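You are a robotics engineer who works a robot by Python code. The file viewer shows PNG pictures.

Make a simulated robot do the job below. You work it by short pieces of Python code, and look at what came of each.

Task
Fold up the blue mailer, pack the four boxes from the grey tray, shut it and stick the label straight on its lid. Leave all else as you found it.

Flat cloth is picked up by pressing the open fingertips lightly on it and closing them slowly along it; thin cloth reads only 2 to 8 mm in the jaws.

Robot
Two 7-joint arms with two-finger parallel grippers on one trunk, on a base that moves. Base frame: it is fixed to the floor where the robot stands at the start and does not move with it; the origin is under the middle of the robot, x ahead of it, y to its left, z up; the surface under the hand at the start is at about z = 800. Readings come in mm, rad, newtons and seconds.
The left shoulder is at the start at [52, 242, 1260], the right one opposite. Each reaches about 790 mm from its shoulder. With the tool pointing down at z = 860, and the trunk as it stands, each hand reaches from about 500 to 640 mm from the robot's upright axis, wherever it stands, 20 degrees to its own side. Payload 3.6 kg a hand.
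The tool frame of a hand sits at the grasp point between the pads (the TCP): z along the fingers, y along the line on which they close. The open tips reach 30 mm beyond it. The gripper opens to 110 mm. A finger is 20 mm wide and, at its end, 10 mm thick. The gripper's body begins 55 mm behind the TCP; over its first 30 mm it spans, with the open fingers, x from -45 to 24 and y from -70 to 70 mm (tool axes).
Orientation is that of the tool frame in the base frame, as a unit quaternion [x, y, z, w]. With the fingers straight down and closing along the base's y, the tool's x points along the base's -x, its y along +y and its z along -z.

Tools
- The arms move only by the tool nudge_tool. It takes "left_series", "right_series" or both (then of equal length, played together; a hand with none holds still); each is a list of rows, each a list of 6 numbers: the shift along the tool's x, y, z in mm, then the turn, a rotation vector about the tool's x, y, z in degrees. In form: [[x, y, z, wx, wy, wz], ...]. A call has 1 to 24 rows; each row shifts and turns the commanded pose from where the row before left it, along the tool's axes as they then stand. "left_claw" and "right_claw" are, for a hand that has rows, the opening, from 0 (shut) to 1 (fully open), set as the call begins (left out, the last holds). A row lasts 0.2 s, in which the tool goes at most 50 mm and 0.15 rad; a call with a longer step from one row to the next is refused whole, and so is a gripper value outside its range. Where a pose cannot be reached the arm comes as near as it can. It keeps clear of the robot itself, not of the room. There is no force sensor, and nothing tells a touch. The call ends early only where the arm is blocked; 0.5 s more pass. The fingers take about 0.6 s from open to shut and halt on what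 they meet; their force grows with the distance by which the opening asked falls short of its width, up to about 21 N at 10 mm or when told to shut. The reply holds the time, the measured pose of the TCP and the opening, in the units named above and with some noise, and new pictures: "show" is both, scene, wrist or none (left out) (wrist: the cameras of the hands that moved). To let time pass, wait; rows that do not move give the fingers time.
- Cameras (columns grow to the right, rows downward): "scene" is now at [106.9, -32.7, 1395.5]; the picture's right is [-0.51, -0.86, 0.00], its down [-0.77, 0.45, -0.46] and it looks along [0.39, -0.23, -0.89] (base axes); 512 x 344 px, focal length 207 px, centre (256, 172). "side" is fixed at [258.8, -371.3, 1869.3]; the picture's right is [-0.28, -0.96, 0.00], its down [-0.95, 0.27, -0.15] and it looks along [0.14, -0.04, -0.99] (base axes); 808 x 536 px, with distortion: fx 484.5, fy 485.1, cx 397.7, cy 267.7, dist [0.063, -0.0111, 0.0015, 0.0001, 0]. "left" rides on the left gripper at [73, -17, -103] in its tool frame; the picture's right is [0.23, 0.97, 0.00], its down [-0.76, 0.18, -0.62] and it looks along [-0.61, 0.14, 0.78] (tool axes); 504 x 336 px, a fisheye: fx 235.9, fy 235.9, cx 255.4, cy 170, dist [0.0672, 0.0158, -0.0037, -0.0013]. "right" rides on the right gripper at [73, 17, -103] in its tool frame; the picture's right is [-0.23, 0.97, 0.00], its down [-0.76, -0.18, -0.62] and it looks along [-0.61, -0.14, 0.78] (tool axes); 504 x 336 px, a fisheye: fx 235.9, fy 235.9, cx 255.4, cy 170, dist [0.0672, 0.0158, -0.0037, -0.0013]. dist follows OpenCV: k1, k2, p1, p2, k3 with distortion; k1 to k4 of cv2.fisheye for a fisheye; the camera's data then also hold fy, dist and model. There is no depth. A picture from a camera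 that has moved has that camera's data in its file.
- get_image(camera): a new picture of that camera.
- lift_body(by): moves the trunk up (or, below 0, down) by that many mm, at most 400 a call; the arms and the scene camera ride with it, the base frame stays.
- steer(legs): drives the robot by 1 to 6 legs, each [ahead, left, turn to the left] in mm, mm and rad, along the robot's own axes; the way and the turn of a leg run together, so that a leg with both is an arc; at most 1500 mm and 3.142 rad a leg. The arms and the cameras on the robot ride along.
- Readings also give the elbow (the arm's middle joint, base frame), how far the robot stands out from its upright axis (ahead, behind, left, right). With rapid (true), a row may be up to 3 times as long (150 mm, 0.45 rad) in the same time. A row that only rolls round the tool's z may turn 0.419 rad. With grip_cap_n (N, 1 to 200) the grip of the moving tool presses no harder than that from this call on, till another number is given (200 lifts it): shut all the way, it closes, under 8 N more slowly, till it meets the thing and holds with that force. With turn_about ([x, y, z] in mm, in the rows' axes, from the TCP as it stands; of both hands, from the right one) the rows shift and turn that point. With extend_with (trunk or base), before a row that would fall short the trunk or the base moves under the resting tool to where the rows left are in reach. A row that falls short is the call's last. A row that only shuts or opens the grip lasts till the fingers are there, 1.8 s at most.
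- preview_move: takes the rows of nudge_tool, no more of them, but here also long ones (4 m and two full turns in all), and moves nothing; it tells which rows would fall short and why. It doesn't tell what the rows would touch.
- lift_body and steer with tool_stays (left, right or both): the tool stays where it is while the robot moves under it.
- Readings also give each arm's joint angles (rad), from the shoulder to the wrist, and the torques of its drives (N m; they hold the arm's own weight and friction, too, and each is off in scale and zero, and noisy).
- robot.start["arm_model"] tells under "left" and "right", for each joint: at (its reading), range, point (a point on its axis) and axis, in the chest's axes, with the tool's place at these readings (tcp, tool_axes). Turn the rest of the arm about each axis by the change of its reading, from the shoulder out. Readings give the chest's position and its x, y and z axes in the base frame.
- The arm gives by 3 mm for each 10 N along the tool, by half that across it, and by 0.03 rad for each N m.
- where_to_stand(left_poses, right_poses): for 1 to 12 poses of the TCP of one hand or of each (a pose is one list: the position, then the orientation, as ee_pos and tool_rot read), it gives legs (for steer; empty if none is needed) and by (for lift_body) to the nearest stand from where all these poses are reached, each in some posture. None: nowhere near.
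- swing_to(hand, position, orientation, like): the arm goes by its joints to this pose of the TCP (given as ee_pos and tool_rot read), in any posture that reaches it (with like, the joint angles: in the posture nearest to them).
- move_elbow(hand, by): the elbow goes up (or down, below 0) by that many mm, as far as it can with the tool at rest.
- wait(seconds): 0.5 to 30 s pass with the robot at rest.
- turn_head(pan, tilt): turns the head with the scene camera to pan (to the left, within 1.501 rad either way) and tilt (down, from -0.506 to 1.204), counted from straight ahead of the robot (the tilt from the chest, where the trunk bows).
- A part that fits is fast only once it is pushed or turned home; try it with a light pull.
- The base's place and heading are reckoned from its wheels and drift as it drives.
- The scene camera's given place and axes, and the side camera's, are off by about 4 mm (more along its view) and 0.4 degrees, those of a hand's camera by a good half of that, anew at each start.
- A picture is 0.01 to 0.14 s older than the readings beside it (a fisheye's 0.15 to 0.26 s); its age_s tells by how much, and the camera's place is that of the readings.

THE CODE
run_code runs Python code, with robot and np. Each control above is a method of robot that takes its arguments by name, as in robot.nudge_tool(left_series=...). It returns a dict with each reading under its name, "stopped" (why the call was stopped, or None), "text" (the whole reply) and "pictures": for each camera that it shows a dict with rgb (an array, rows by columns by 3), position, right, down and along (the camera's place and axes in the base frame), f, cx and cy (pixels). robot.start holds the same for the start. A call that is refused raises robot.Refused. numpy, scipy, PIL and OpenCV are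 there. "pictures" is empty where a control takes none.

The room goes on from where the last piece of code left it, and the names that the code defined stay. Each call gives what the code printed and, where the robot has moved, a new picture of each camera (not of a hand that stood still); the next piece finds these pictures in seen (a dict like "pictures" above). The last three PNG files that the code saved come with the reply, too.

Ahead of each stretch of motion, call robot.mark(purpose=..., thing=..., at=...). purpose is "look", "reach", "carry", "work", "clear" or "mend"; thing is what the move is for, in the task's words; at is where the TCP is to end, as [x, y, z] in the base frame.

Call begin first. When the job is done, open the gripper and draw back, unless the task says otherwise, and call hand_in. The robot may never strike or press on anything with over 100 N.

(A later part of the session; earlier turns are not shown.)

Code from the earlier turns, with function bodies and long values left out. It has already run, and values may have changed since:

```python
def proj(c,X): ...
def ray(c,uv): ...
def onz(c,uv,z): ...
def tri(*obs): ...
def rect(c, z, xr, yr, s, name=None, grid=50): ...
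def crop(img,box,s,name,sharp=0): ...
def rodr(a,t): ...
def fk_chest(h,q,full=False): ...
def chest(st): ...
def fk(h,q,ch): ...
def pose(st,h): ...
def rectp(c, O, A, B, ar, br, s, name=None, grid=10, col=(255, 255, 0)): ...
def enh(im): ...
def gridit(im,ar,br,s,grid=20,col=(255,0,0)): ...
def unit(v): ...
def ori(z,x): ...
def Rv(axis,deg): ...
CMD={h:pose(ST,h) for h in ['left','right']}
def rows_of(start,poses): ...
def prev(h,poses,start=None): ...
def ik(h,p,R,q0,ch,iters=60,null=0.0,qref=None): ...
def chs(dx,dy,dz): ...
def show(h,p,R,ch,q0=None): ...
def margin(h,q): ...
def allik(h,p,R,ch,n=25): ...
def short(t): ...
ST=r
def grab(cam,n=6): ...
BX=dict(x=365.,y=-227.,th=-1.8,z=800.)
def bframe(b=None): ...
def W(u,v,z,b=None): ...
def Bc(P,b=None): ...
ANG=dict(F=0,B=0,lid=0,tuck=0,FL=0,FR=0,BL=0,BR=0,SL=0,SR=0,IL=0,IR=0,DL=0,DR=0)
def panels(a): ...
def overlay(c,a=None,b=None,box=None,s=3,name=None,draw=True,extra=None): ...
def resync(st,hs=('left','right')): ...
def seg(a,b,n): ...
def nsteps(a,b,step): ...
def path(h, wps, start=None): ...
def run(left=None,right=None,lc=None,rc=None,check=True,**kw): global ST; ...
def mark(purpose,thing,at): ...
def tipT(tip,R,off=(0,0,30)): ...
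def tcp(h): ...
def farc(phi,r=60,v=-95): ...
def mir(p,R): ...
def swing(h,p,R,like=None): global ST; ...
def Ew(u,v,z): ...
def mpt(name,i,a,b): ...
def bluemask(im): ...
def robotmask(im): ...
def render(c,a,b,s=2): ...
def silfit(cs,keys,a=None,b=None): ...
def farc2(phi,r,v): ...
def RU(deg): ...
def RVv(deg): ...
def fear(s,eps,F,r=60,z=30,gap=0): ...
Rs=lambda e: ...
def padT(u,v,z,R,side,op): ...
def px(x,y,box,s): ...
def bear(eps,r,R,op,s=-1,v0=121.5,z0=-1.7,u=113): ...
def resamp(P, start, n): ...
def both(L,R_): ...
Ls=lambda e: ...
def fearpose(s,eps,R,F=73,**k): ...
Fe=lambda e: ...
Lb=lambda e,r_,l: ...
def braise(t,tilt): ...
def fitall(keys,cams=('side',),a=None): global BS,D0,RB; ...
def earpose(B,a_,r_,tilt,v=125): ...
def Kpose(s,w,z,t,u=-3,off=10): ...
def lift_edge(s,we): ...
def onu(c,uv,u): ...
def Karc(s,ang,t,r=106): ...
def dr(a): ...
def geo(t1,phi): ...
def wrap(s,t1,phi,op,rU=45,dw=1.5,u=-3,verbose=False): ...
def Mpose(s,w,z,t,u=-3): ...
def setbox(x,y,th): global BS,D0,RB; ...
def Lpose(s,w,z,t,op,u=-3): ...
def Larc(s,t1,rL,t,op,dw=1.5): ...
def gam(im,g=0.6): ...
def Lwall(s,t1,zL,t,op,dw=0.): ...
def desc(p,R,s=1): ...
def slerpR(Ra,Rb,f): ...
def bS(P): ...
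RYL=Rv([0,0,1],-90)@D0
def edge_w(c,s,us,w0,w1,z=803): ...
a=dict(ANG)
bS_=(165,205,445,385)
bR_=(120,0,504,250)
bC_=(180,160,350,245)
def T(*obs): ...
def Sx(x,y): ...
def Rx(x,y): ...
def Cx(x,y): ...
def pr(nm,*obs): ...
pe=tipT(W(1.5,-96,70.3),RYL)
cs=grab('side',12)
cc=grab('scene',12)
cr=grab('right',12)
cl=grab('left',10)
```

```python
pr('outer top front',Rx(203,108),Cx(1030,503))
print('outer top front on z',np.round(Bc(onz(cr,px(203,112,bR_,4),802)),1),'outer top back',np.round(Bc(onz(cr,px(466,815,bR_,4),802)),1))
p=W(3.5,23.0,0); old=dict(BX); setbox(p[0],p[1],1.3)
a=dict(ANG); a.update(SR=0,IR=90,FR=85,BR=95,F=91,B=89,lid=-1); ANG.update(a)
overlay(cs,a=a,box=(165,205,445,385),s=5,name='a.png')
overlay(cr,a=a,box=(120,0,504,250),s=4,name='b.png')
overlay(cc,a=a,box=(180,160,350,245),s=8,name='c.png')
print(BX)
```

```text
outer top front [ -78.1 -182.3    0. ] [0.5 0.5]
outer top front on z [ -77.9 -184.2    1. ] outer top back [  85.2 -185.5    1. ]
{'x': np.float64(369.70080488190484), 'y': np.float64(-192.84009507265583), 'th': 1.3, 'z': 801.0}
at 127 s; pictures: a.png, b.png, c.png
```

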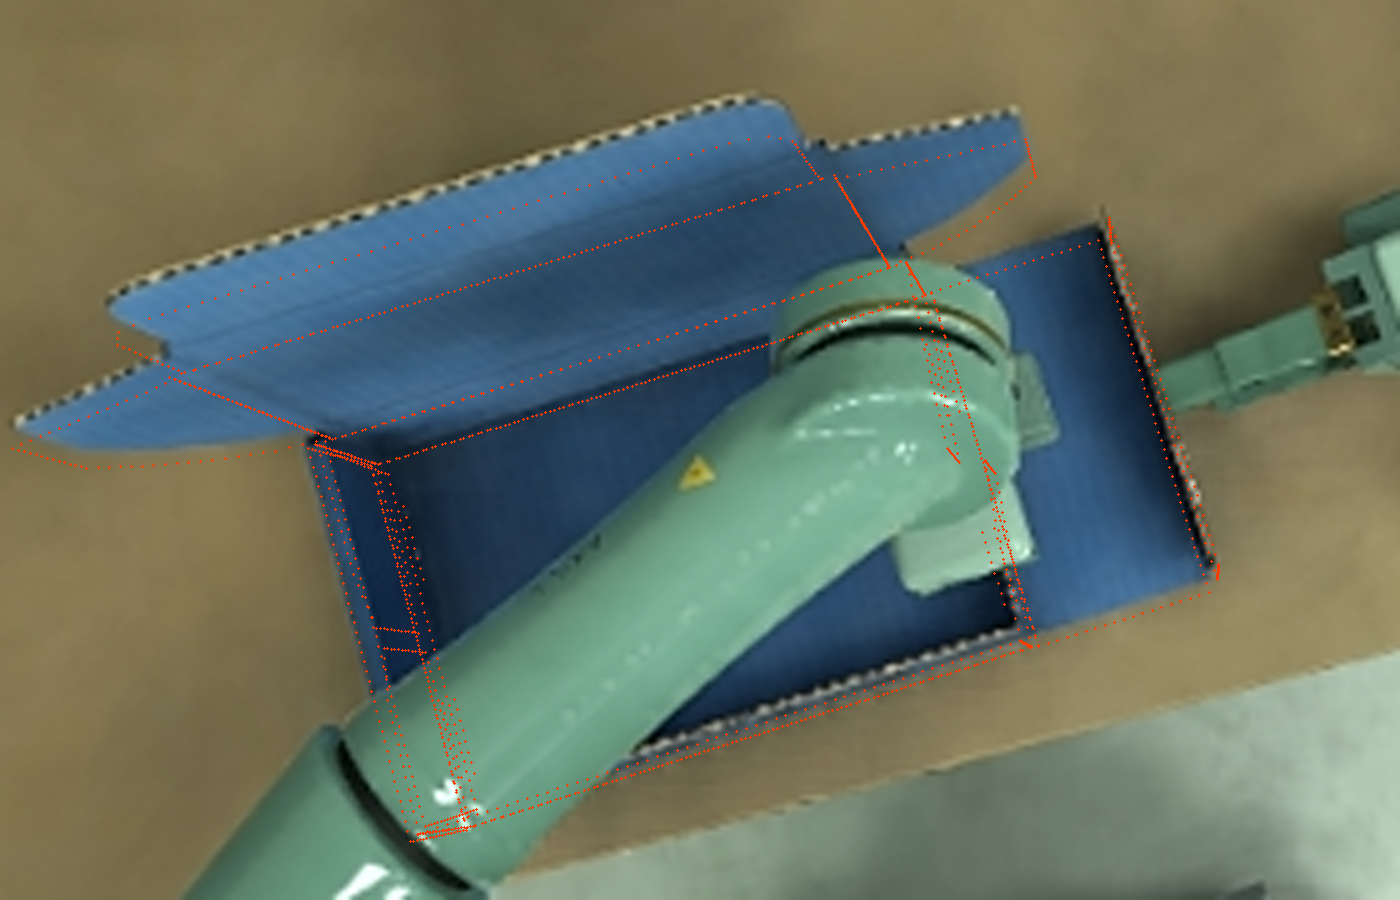

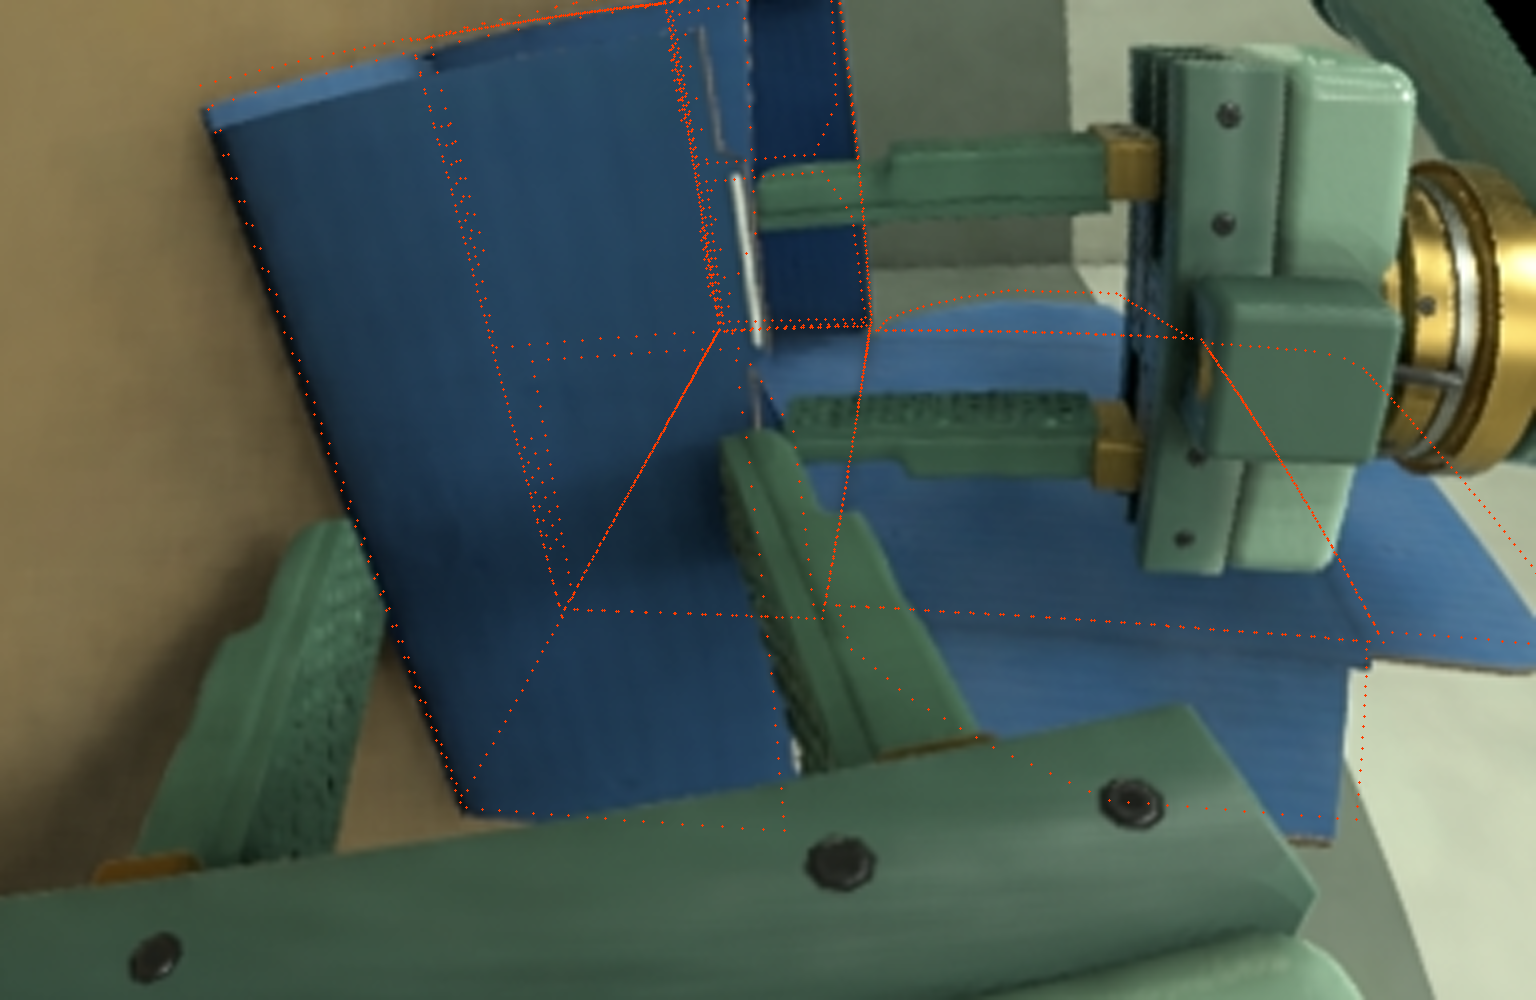

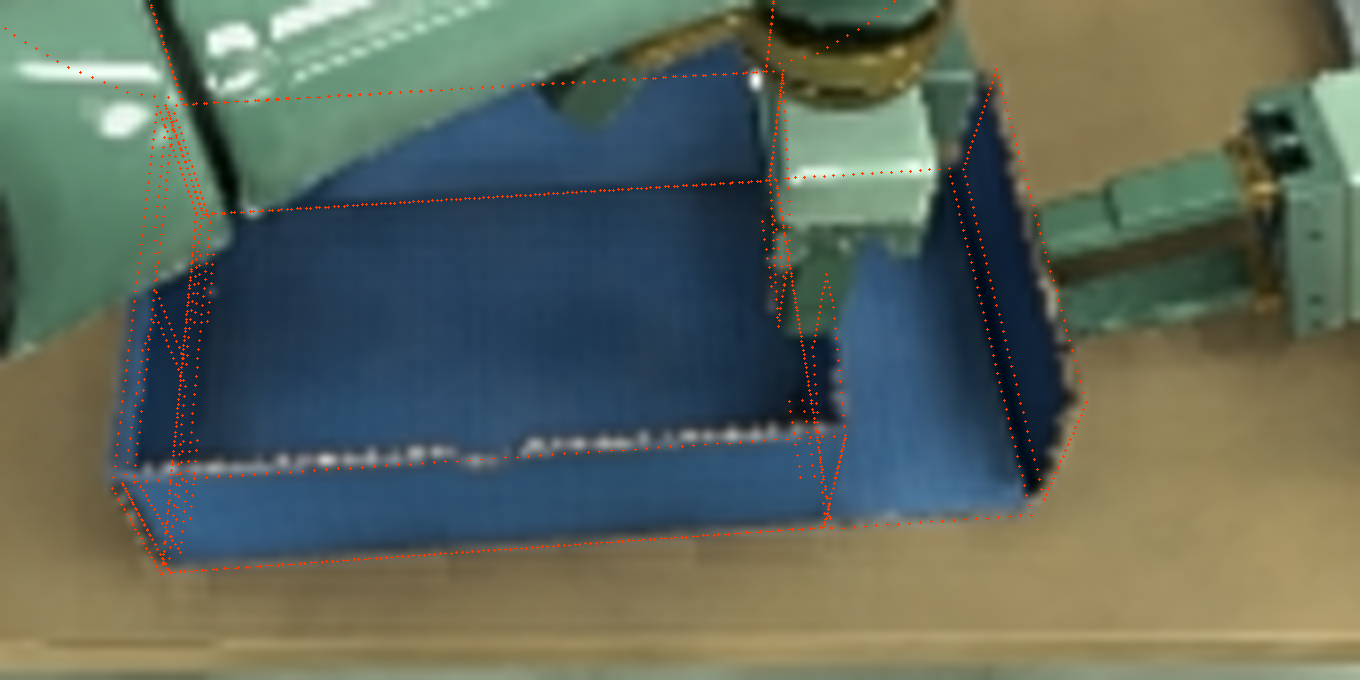

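```python
p=W(3.0,0,0); setbox(p[0],p[1],1.5)
def dv(a): return np.array([np.cos(np.radians(a)),np.sin(np.radians(a))])
def Upt(th,ph,rU,t):
    T1=np.array([128.,0])+78*dv(th); T2=T1+7*dv((th+ph)/2)
    lead=max(0,10*np.sin(np.radians(180-t-ph)))
    return T2+rU*dv(ph)+(1.3+lead)*dv(ph-90)
def Upose(s,th,ph,rU,t,op,u=-3):
    U=Upt(th,ph,rU,t); return Kpose(s,U[0],U[1],t,u=u,off=op/2)
print('now',desc(*CMD['right'],-1))
S1_=[Upose(-1,0,93,38,70,24,u=-6)]
S2_=[Upose(-1,th,ph,38,70,24,u=-6) for th,ph in [(6,95),(12,99),(18,103),(24,106),(29,108)]]
for x in S1_+S2_: print(desc(*x,-1))
mark('work','right side wall of the blue mailer (raise)',S2_[-1][0])
run(right=path('right',[(*S1_[0],9)])+S2_,rc=24/110)
cs=grab('side',12); cc=grab('scene',12); cr=grab('right',12); cl=grab('left',10)
a=dict(ANG); a.update(SR=29,IR=79)
overlay(cr,a=a,box=(120,0,504,250),s=4,name='b.png')
overlay(cc,a=a,box=(180,160,350,245),s=8,name='c.png')
crop(gam(cl['rgb'],0.55),(130,30,400,200),5,'a.png')
```

```text
now [ -6.2 221.1  47.3  70. ]
[ -6.  217.2  32.   70. ]
[ -6.  214.7  40.5  70. ]
[ -6.  209.6  48.7  70. ]
[ -6.  203.6  56.5  70. ]
[ -6.  197.8  63.9  70. ]
[ -6.  192.7  69.7  70. ]
right box [  -4.2 -222.8   80.1] err [ 1.8 -1.8  0.1] [-0.  -0.1 -0.2] w 24.1 q [ 0.57  0.65 -0.68  1.16  2.54 -1.53  0.26]
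at 129 s; pictures: scene, right, side, b.png, c.png, a.png
```

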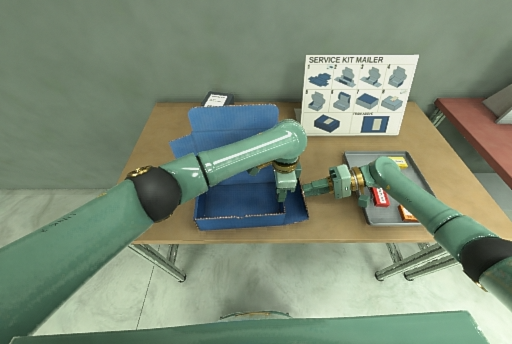

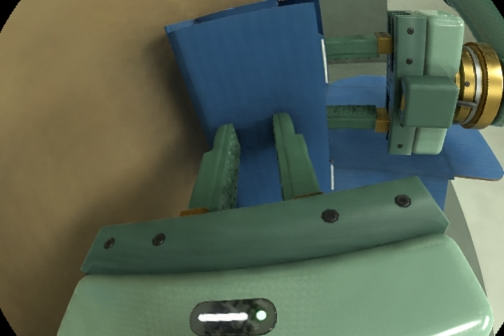

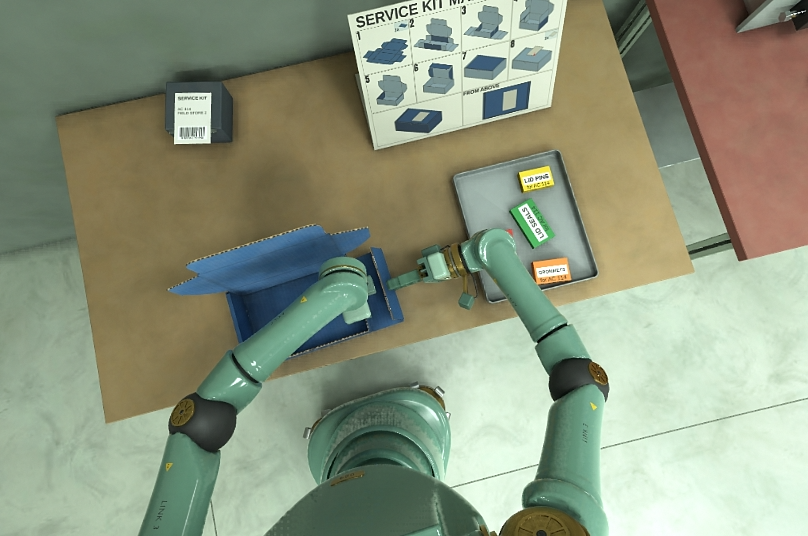

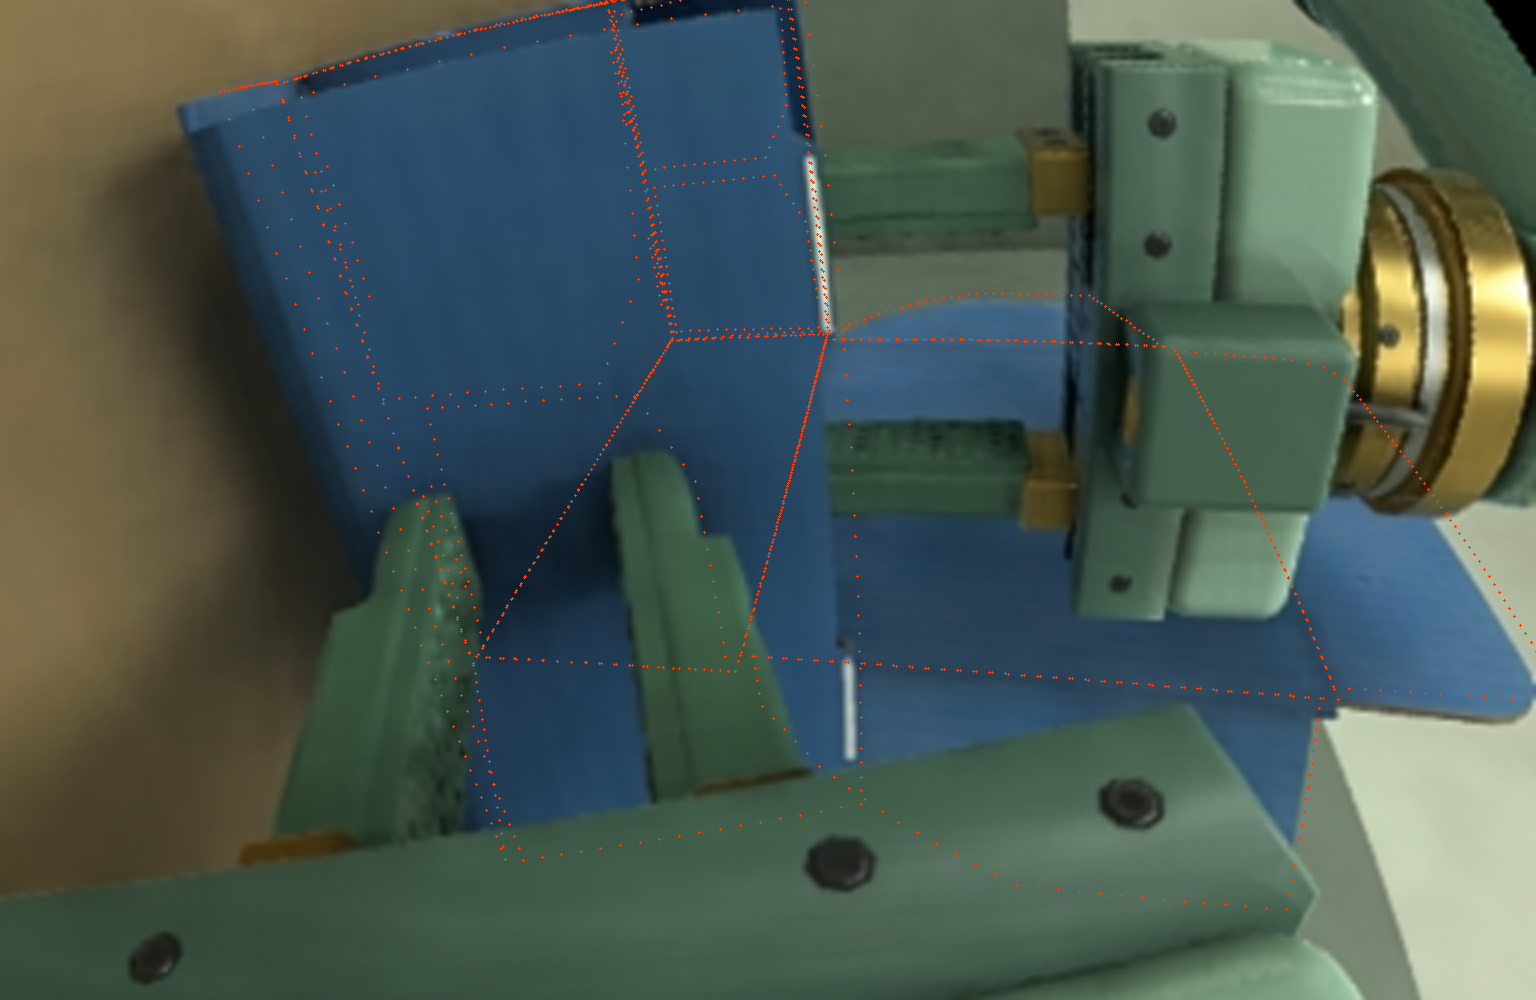

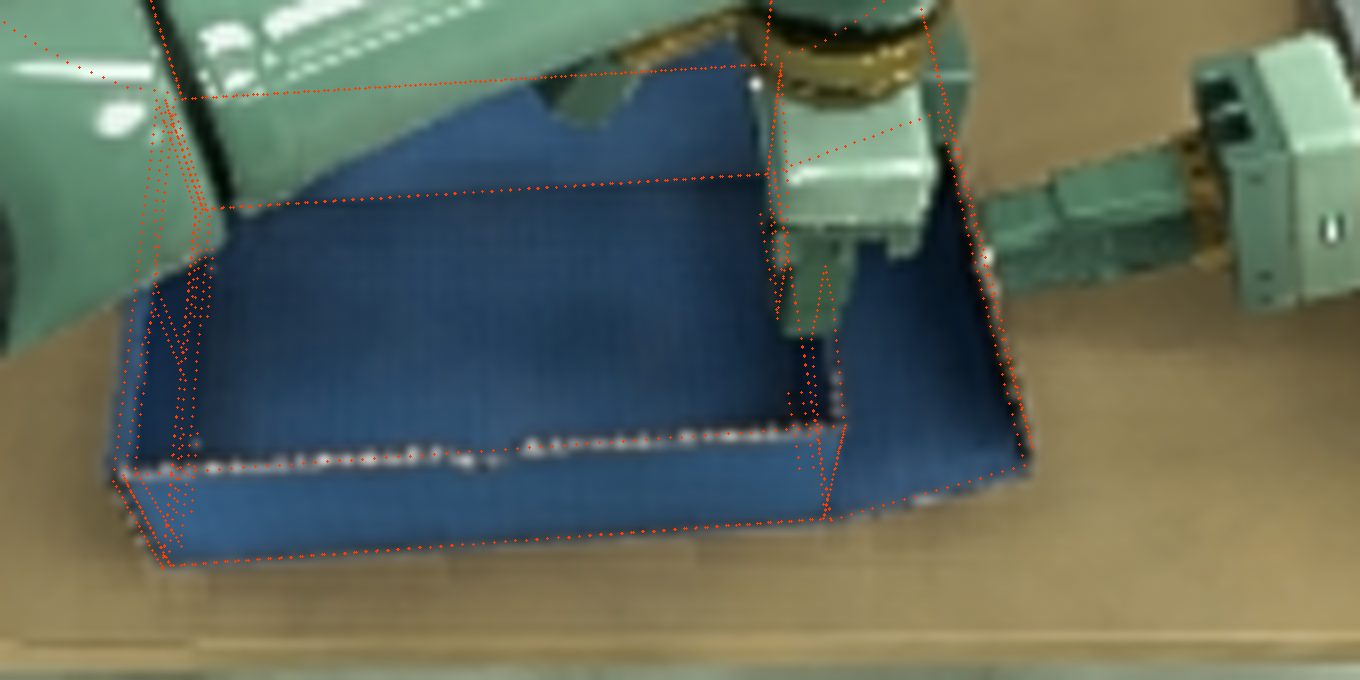

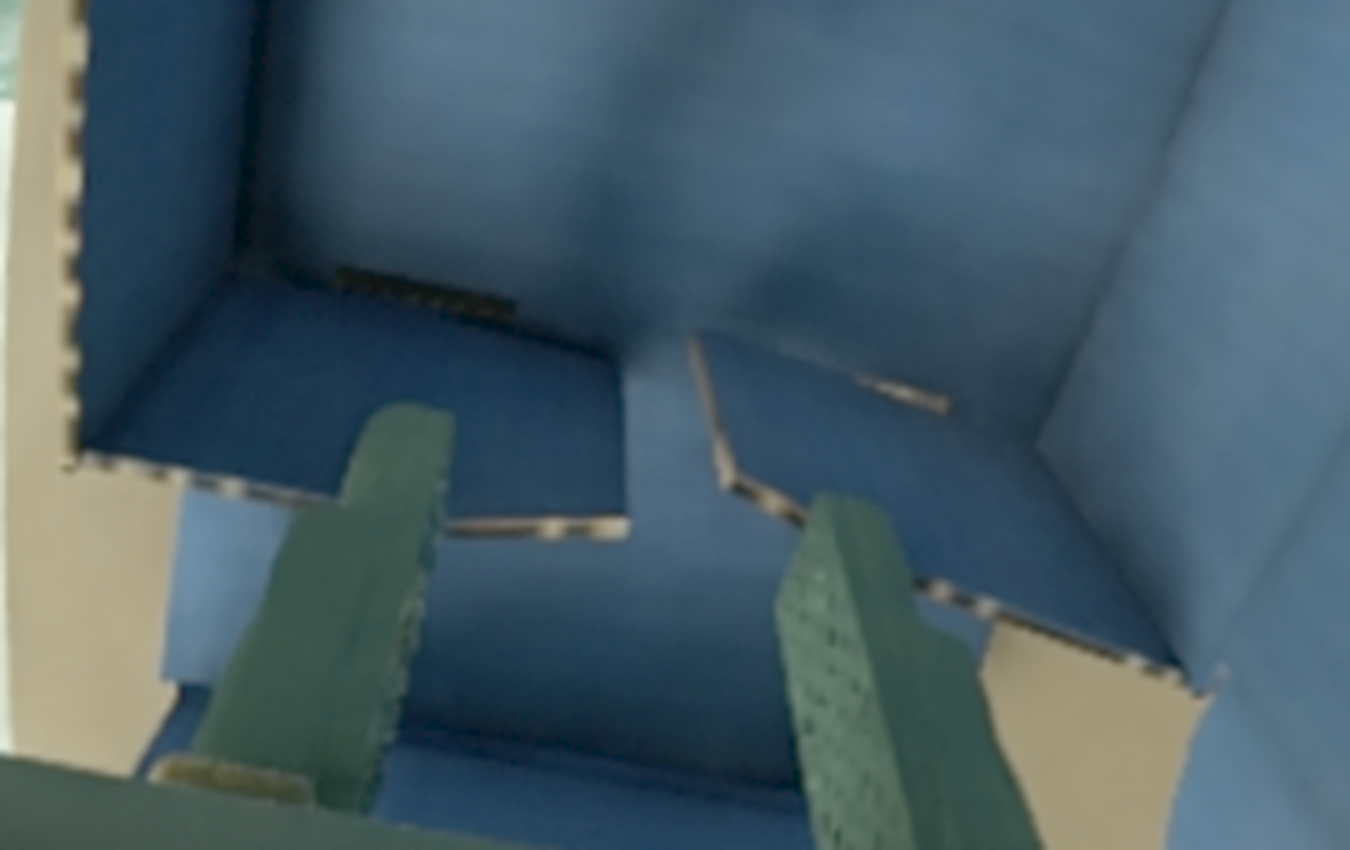

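```python
run(right=path('right',[(*Kpose(-1,191.0,63.5,70,u=-6,off=0),3.3)]),rc=60/110)
cc=grab('scene',12); cr=grab('right',12)
a=dict(ANG); a.update(SR=34,IR=77)
overlay(cr,a=a,box=(120,0,504,250),s=4,name='b.png')
overlay(cc,a=a,box=(180,160,350,245),s=8,name='c.png')
```

```text
right box [  -5.3 -220.9   72.6] err [ 0.8 -1.7 -1.2] [ 0.1 -0.2 -0.1] w 59.8 q [ 0.57  0.63 -0.68  1.14  2.54 -1.54  0.25]
at 129 s; pictures: scene, right, side, b.png, c.png
```

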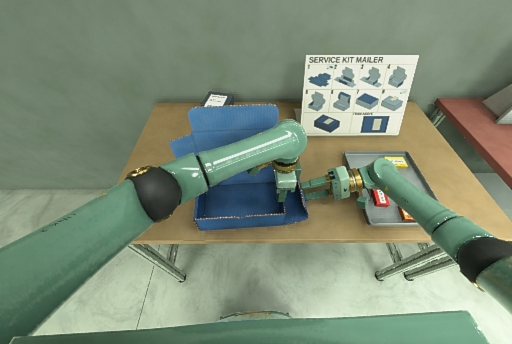

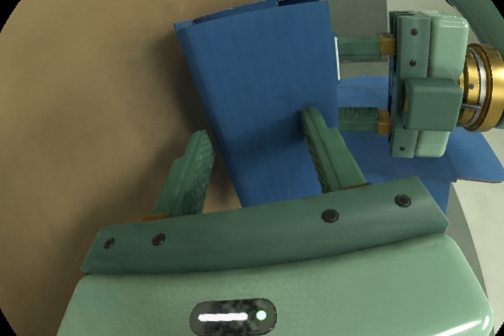

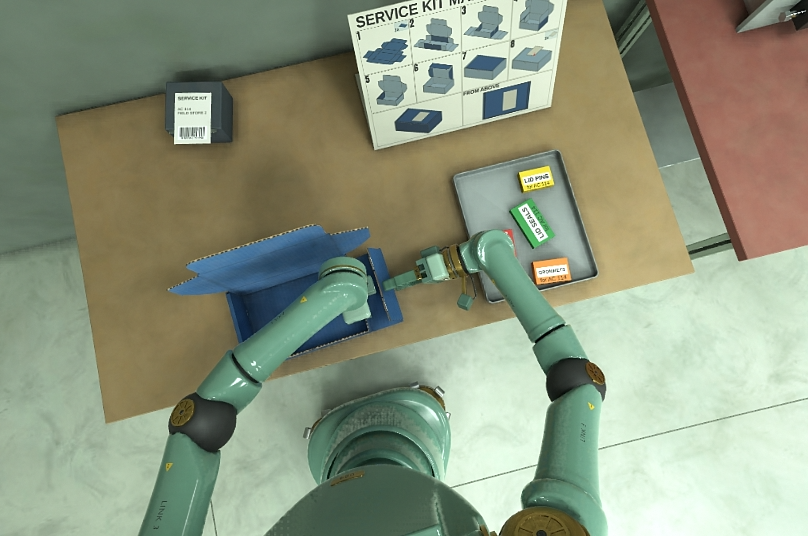

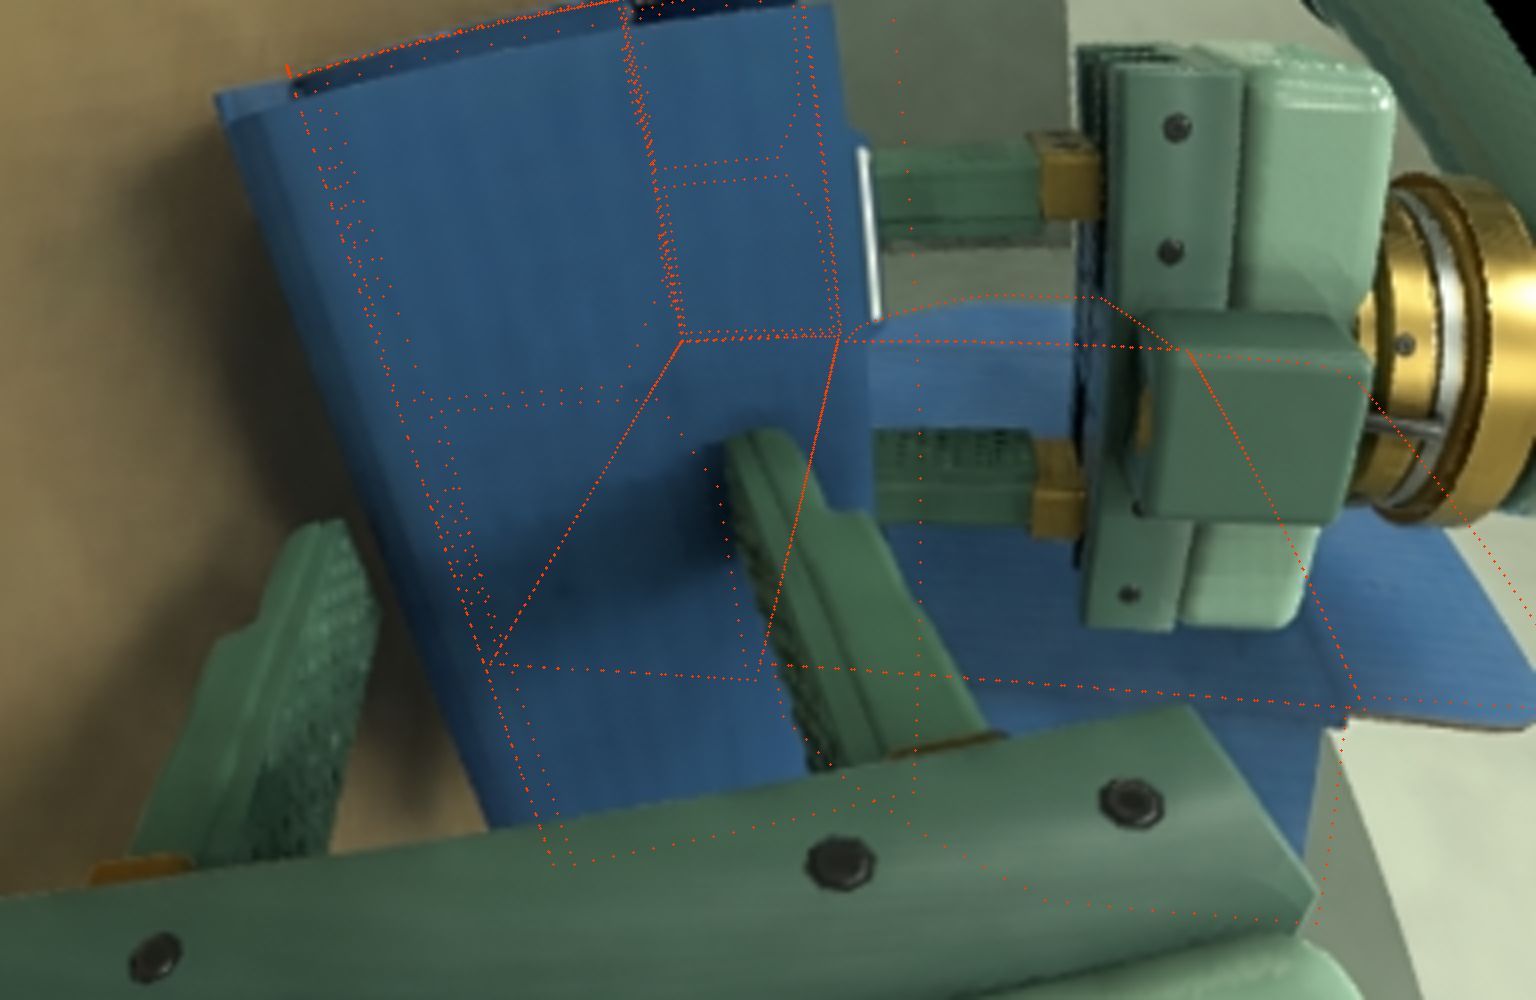

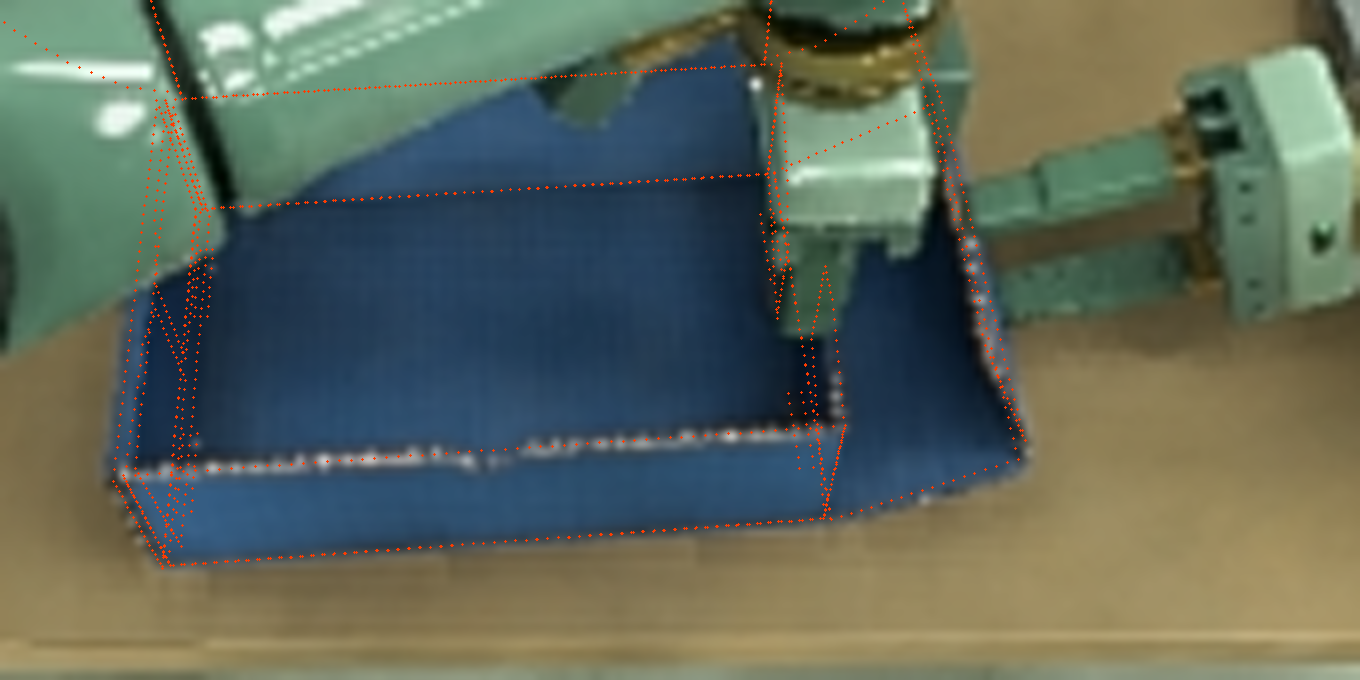

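```python
print(Bc(CMD['left'][0]))
pin=tipT(W(-3,35,-4.5),RYL)
p0=CMD['left'][0]
b=Bc(p0)
L=[(p0,RYL)]+path('left',[(tipT(W(b[0],b[1]+1,80),RYL),RYL,10),(tipT(W(-3,-100,86),RYL),RYL,25),(tipT(W(-3,-20,65),RYL),RYL,45),(tipT(W(-3,30,22),RYL),RYL,35),(tipT(W(-3,35,6),RYL),RYL,17),(pin,RYL,5.5)])
pR=Kpose(-1,215,59,70,u=-5,off=0)
R_=path('right',[(*pR,13)])
R_=R_+[R_[-1]]*(len(L)-len(R_))
print(len(L),len(R_))
mark('reach','floor of the blue mailer (pin it)',pin)
run(left=L,right=R_)
cs=grab('side',12); cc=grab('scene',12); cr=grab('right',12); cl=grab('left',10)
a=dict(ANG); a.update(SR=22,IR=70,FR=85,BR=80,B=86)
overlay(cr,a=a,box=(120,0,504,250),s=4,name='b.png')
overlay(cs,a=a,box=(215,225,445,385),s=6,name='c.png')
overlay(cl,a=a,box=(100,0,420,220),s=4,name='a.png')
```

```text
[  -3.23442586 -119.00610267  100.3       ]
10 10
left box [-3.3 36.6 31.1] err [-0.4  1.6  5.6] [-0.2 -0.1 -0. ] w 47.1 q [ 0.95  0.27 -1.3   1.38  1.46 -1.78  0.05]
right box [  -5.4 -242.8   68.6] err [-0.4  0.4 -0.7] [-0.1 -0.3 -0.1] w 60.1 q [ 0.58  0.64 -0.66  1.07  2.58 -1.61  0.23]
at 131 s; pictures: scene, right, left, side, b.png, c.png, a.png
```

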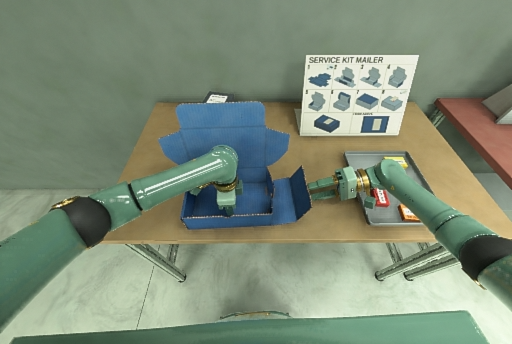

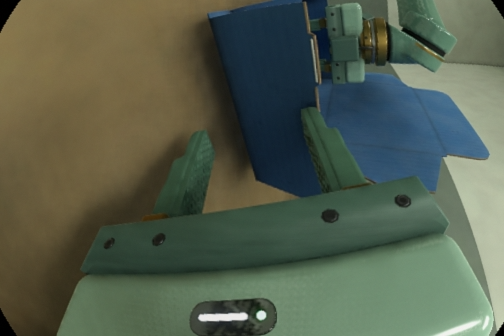

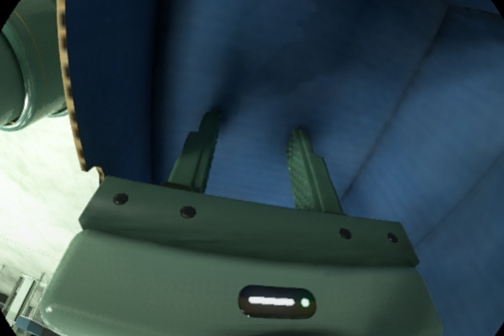

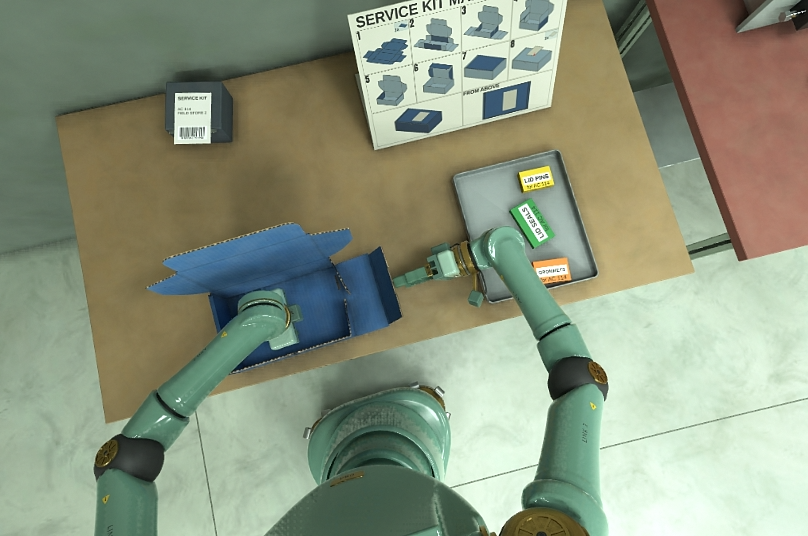

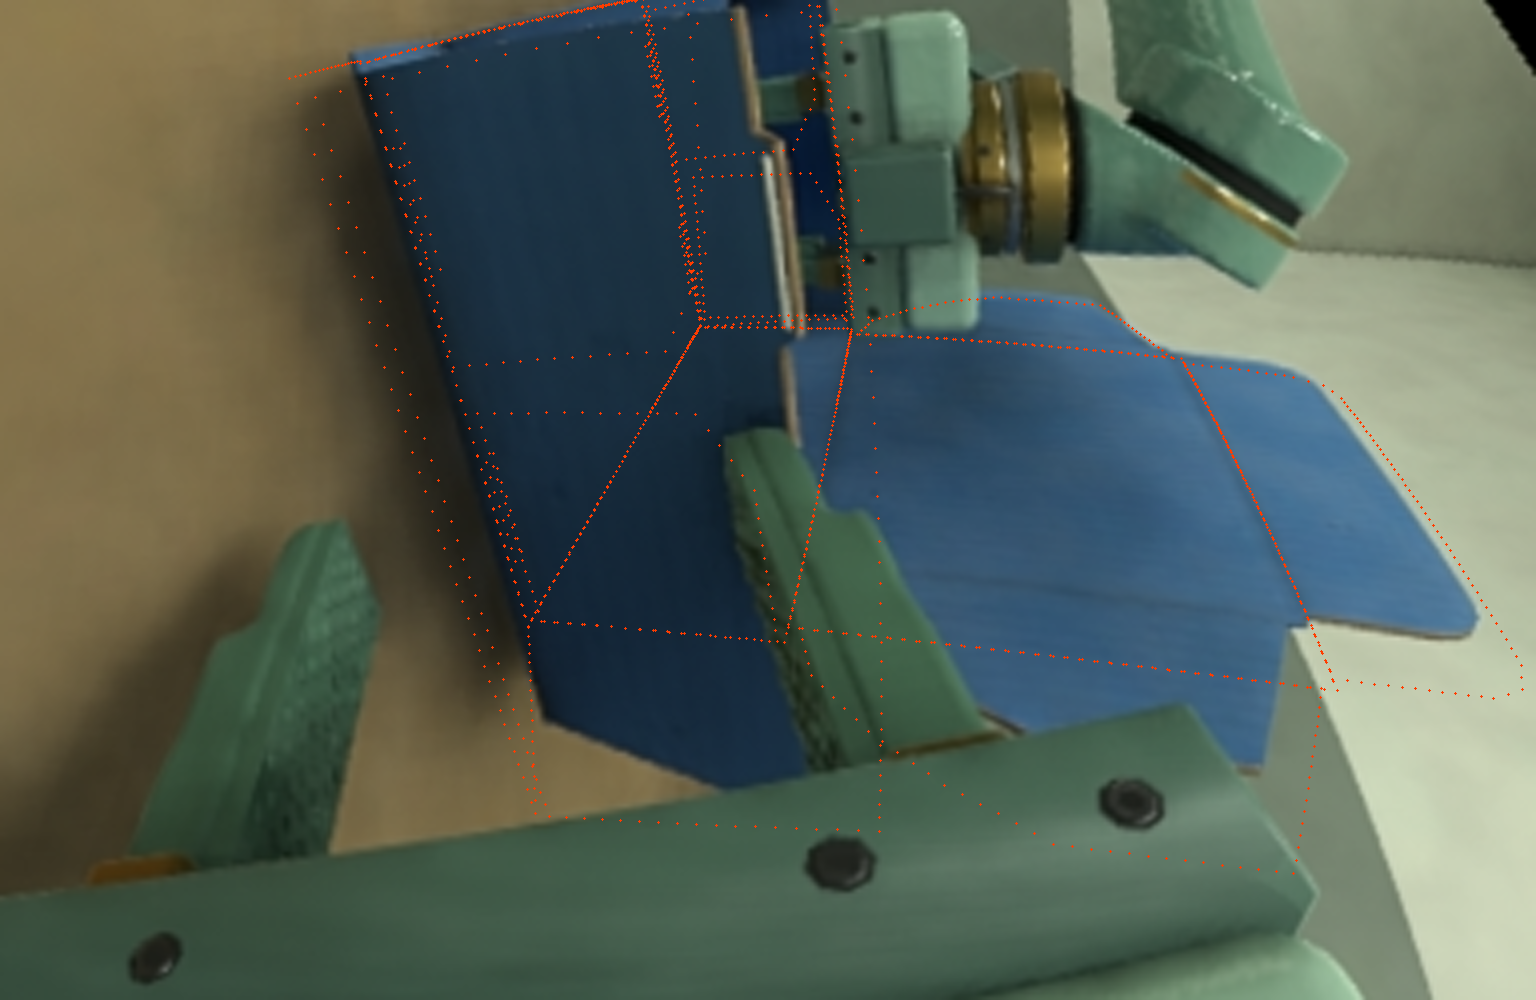

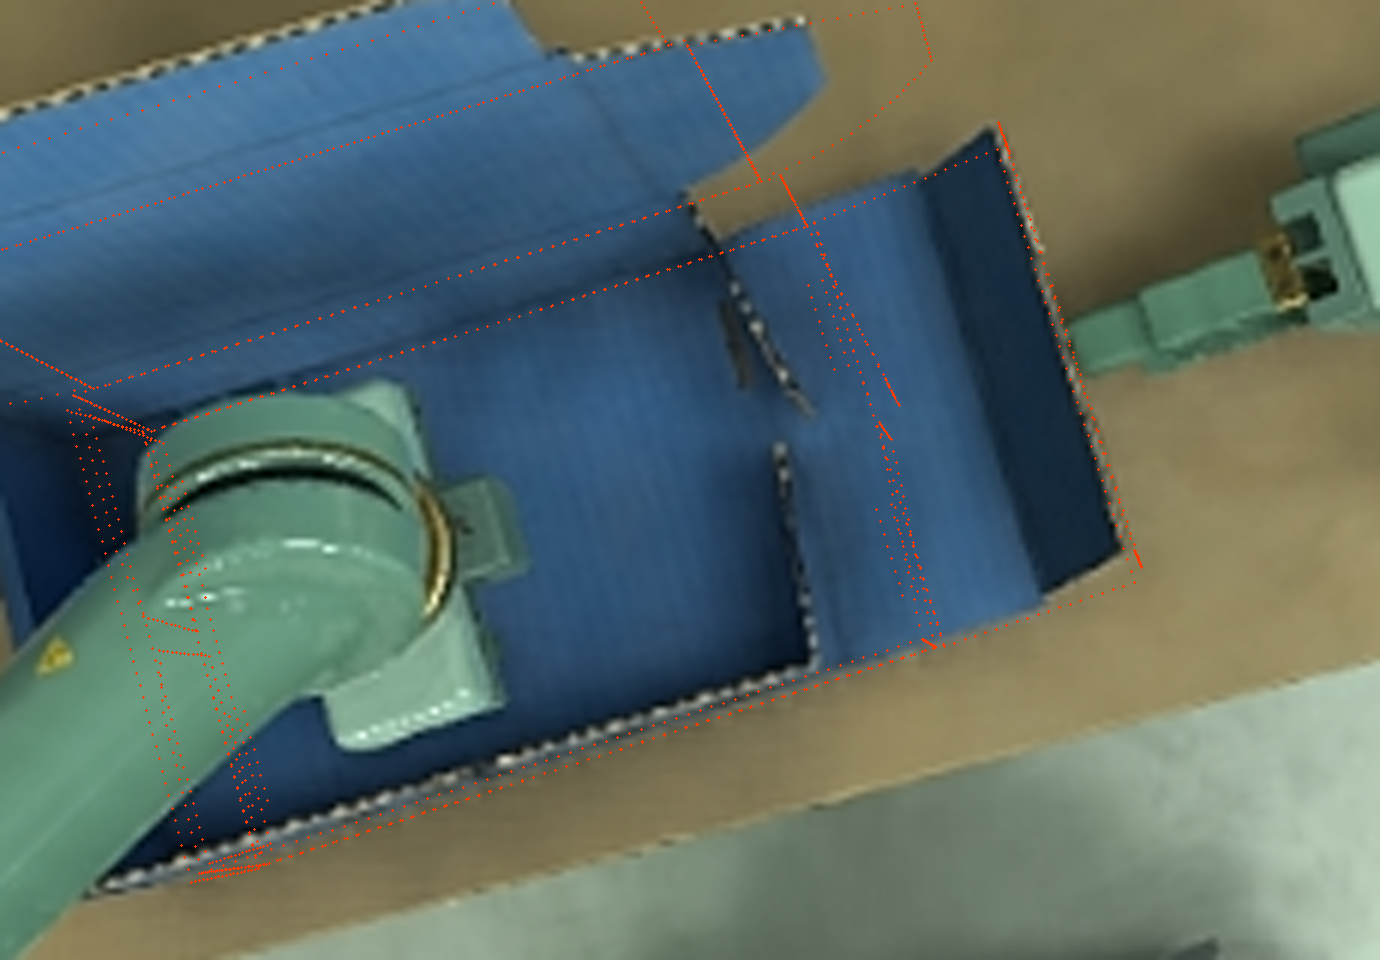

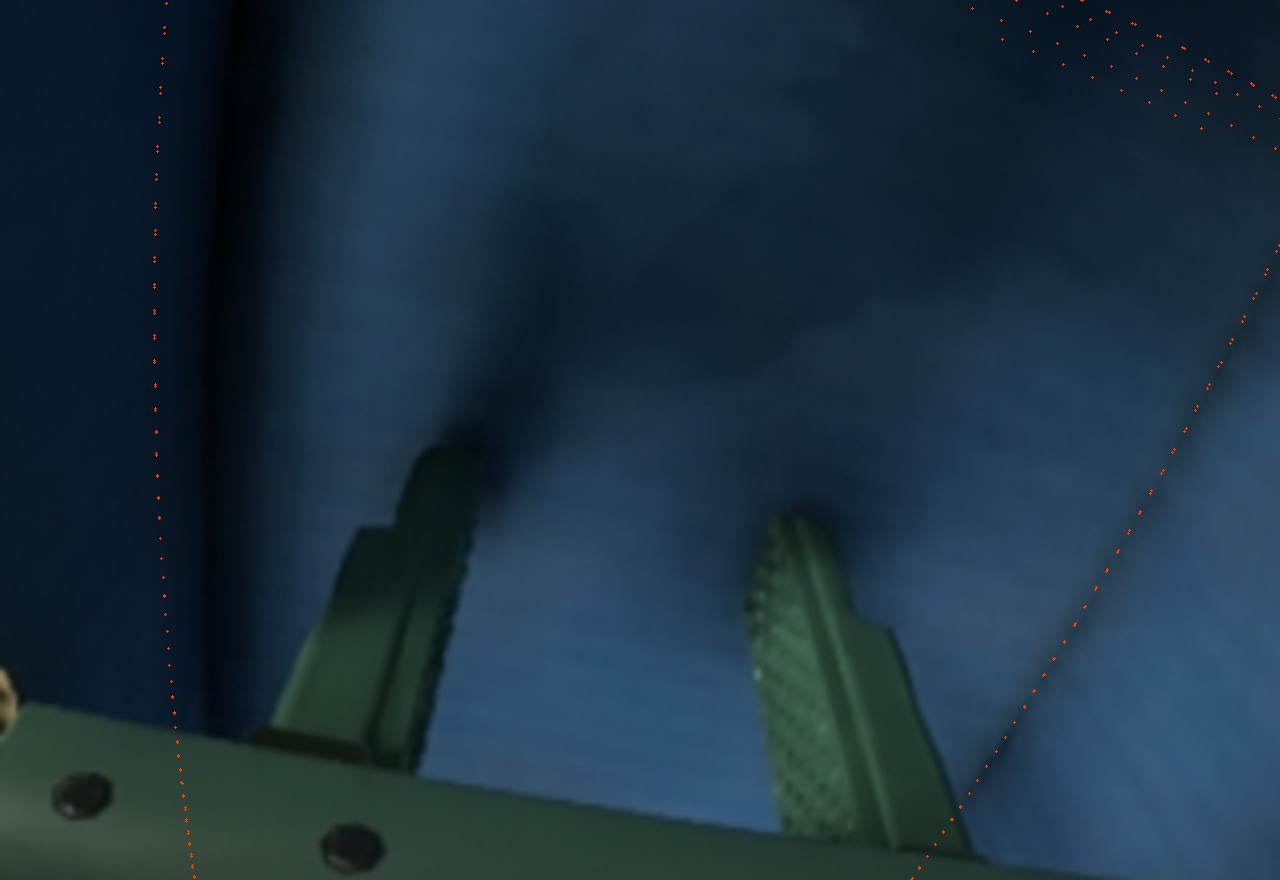

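```python
bS_=(215,225,445,385)
def Sx(x,y): return (cs,px(x,y,bS_,6))
pr('outer top front',Rx(351,55),Sx(1038,608))
pr('outer top back',Rx(543,720),Sx(912,170))
pr('inner edge front',Rx(740,8),Sx(1124,548))
for nm,xy,z in [('front wall top right',(813,662),878),('front wall top left',(90,893),878),('back wall top right',(688,192),878),('slot b0',(724,298),802),('slot b1',(747,390),802),('crease back',(733,238),802)]:
    print(nm,np.round(Bc(onz(cs,px(*xy,bS_,6),z),BS),1))
p=W(4.5,39.5,0); setbox(p[0],p[1],2.3); print(BX)
a=dict(ANG); a.update(SR=17,IR=45,FR=84,BR=78,B=86,F=91,lid=0)
overlay(cr,a=a,box=(120,0,504,250),s=4,name='b.png')
overlay(cs,a=a,box=(195,225,425,385),s=6,name='c.png')
overlay(cc,a=a,box=(170,160,340,245),s=8,name='a.png')
```

```text
outer top front [ -81.6 -165.    20.2] [1.5 1.5]
outer top back [  84.5 -167.6   18.9] [1.6 1.6]
inner edge front [ -74.8 -198.9   97.7] [1.9 1.9]
front wall top right [-77.3 -89.   77. ]
front wall top left [-75.3 159.4  77. ]
back wall top right [ 89.6 -94.7  77. ]
slot b0 [ 63.5 -89.7   1. ]
slot b1 [ 28.1 -88.    1. ]
crease back [ 84.  -99.4   1. ]
{'x': np.float64(376.16450121410196), 'y': np.float64(-153.16777246801752), 'th': 2.3, 'z': 801.0}
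at 131 s; pictures: b.png, c.png, a.png
```

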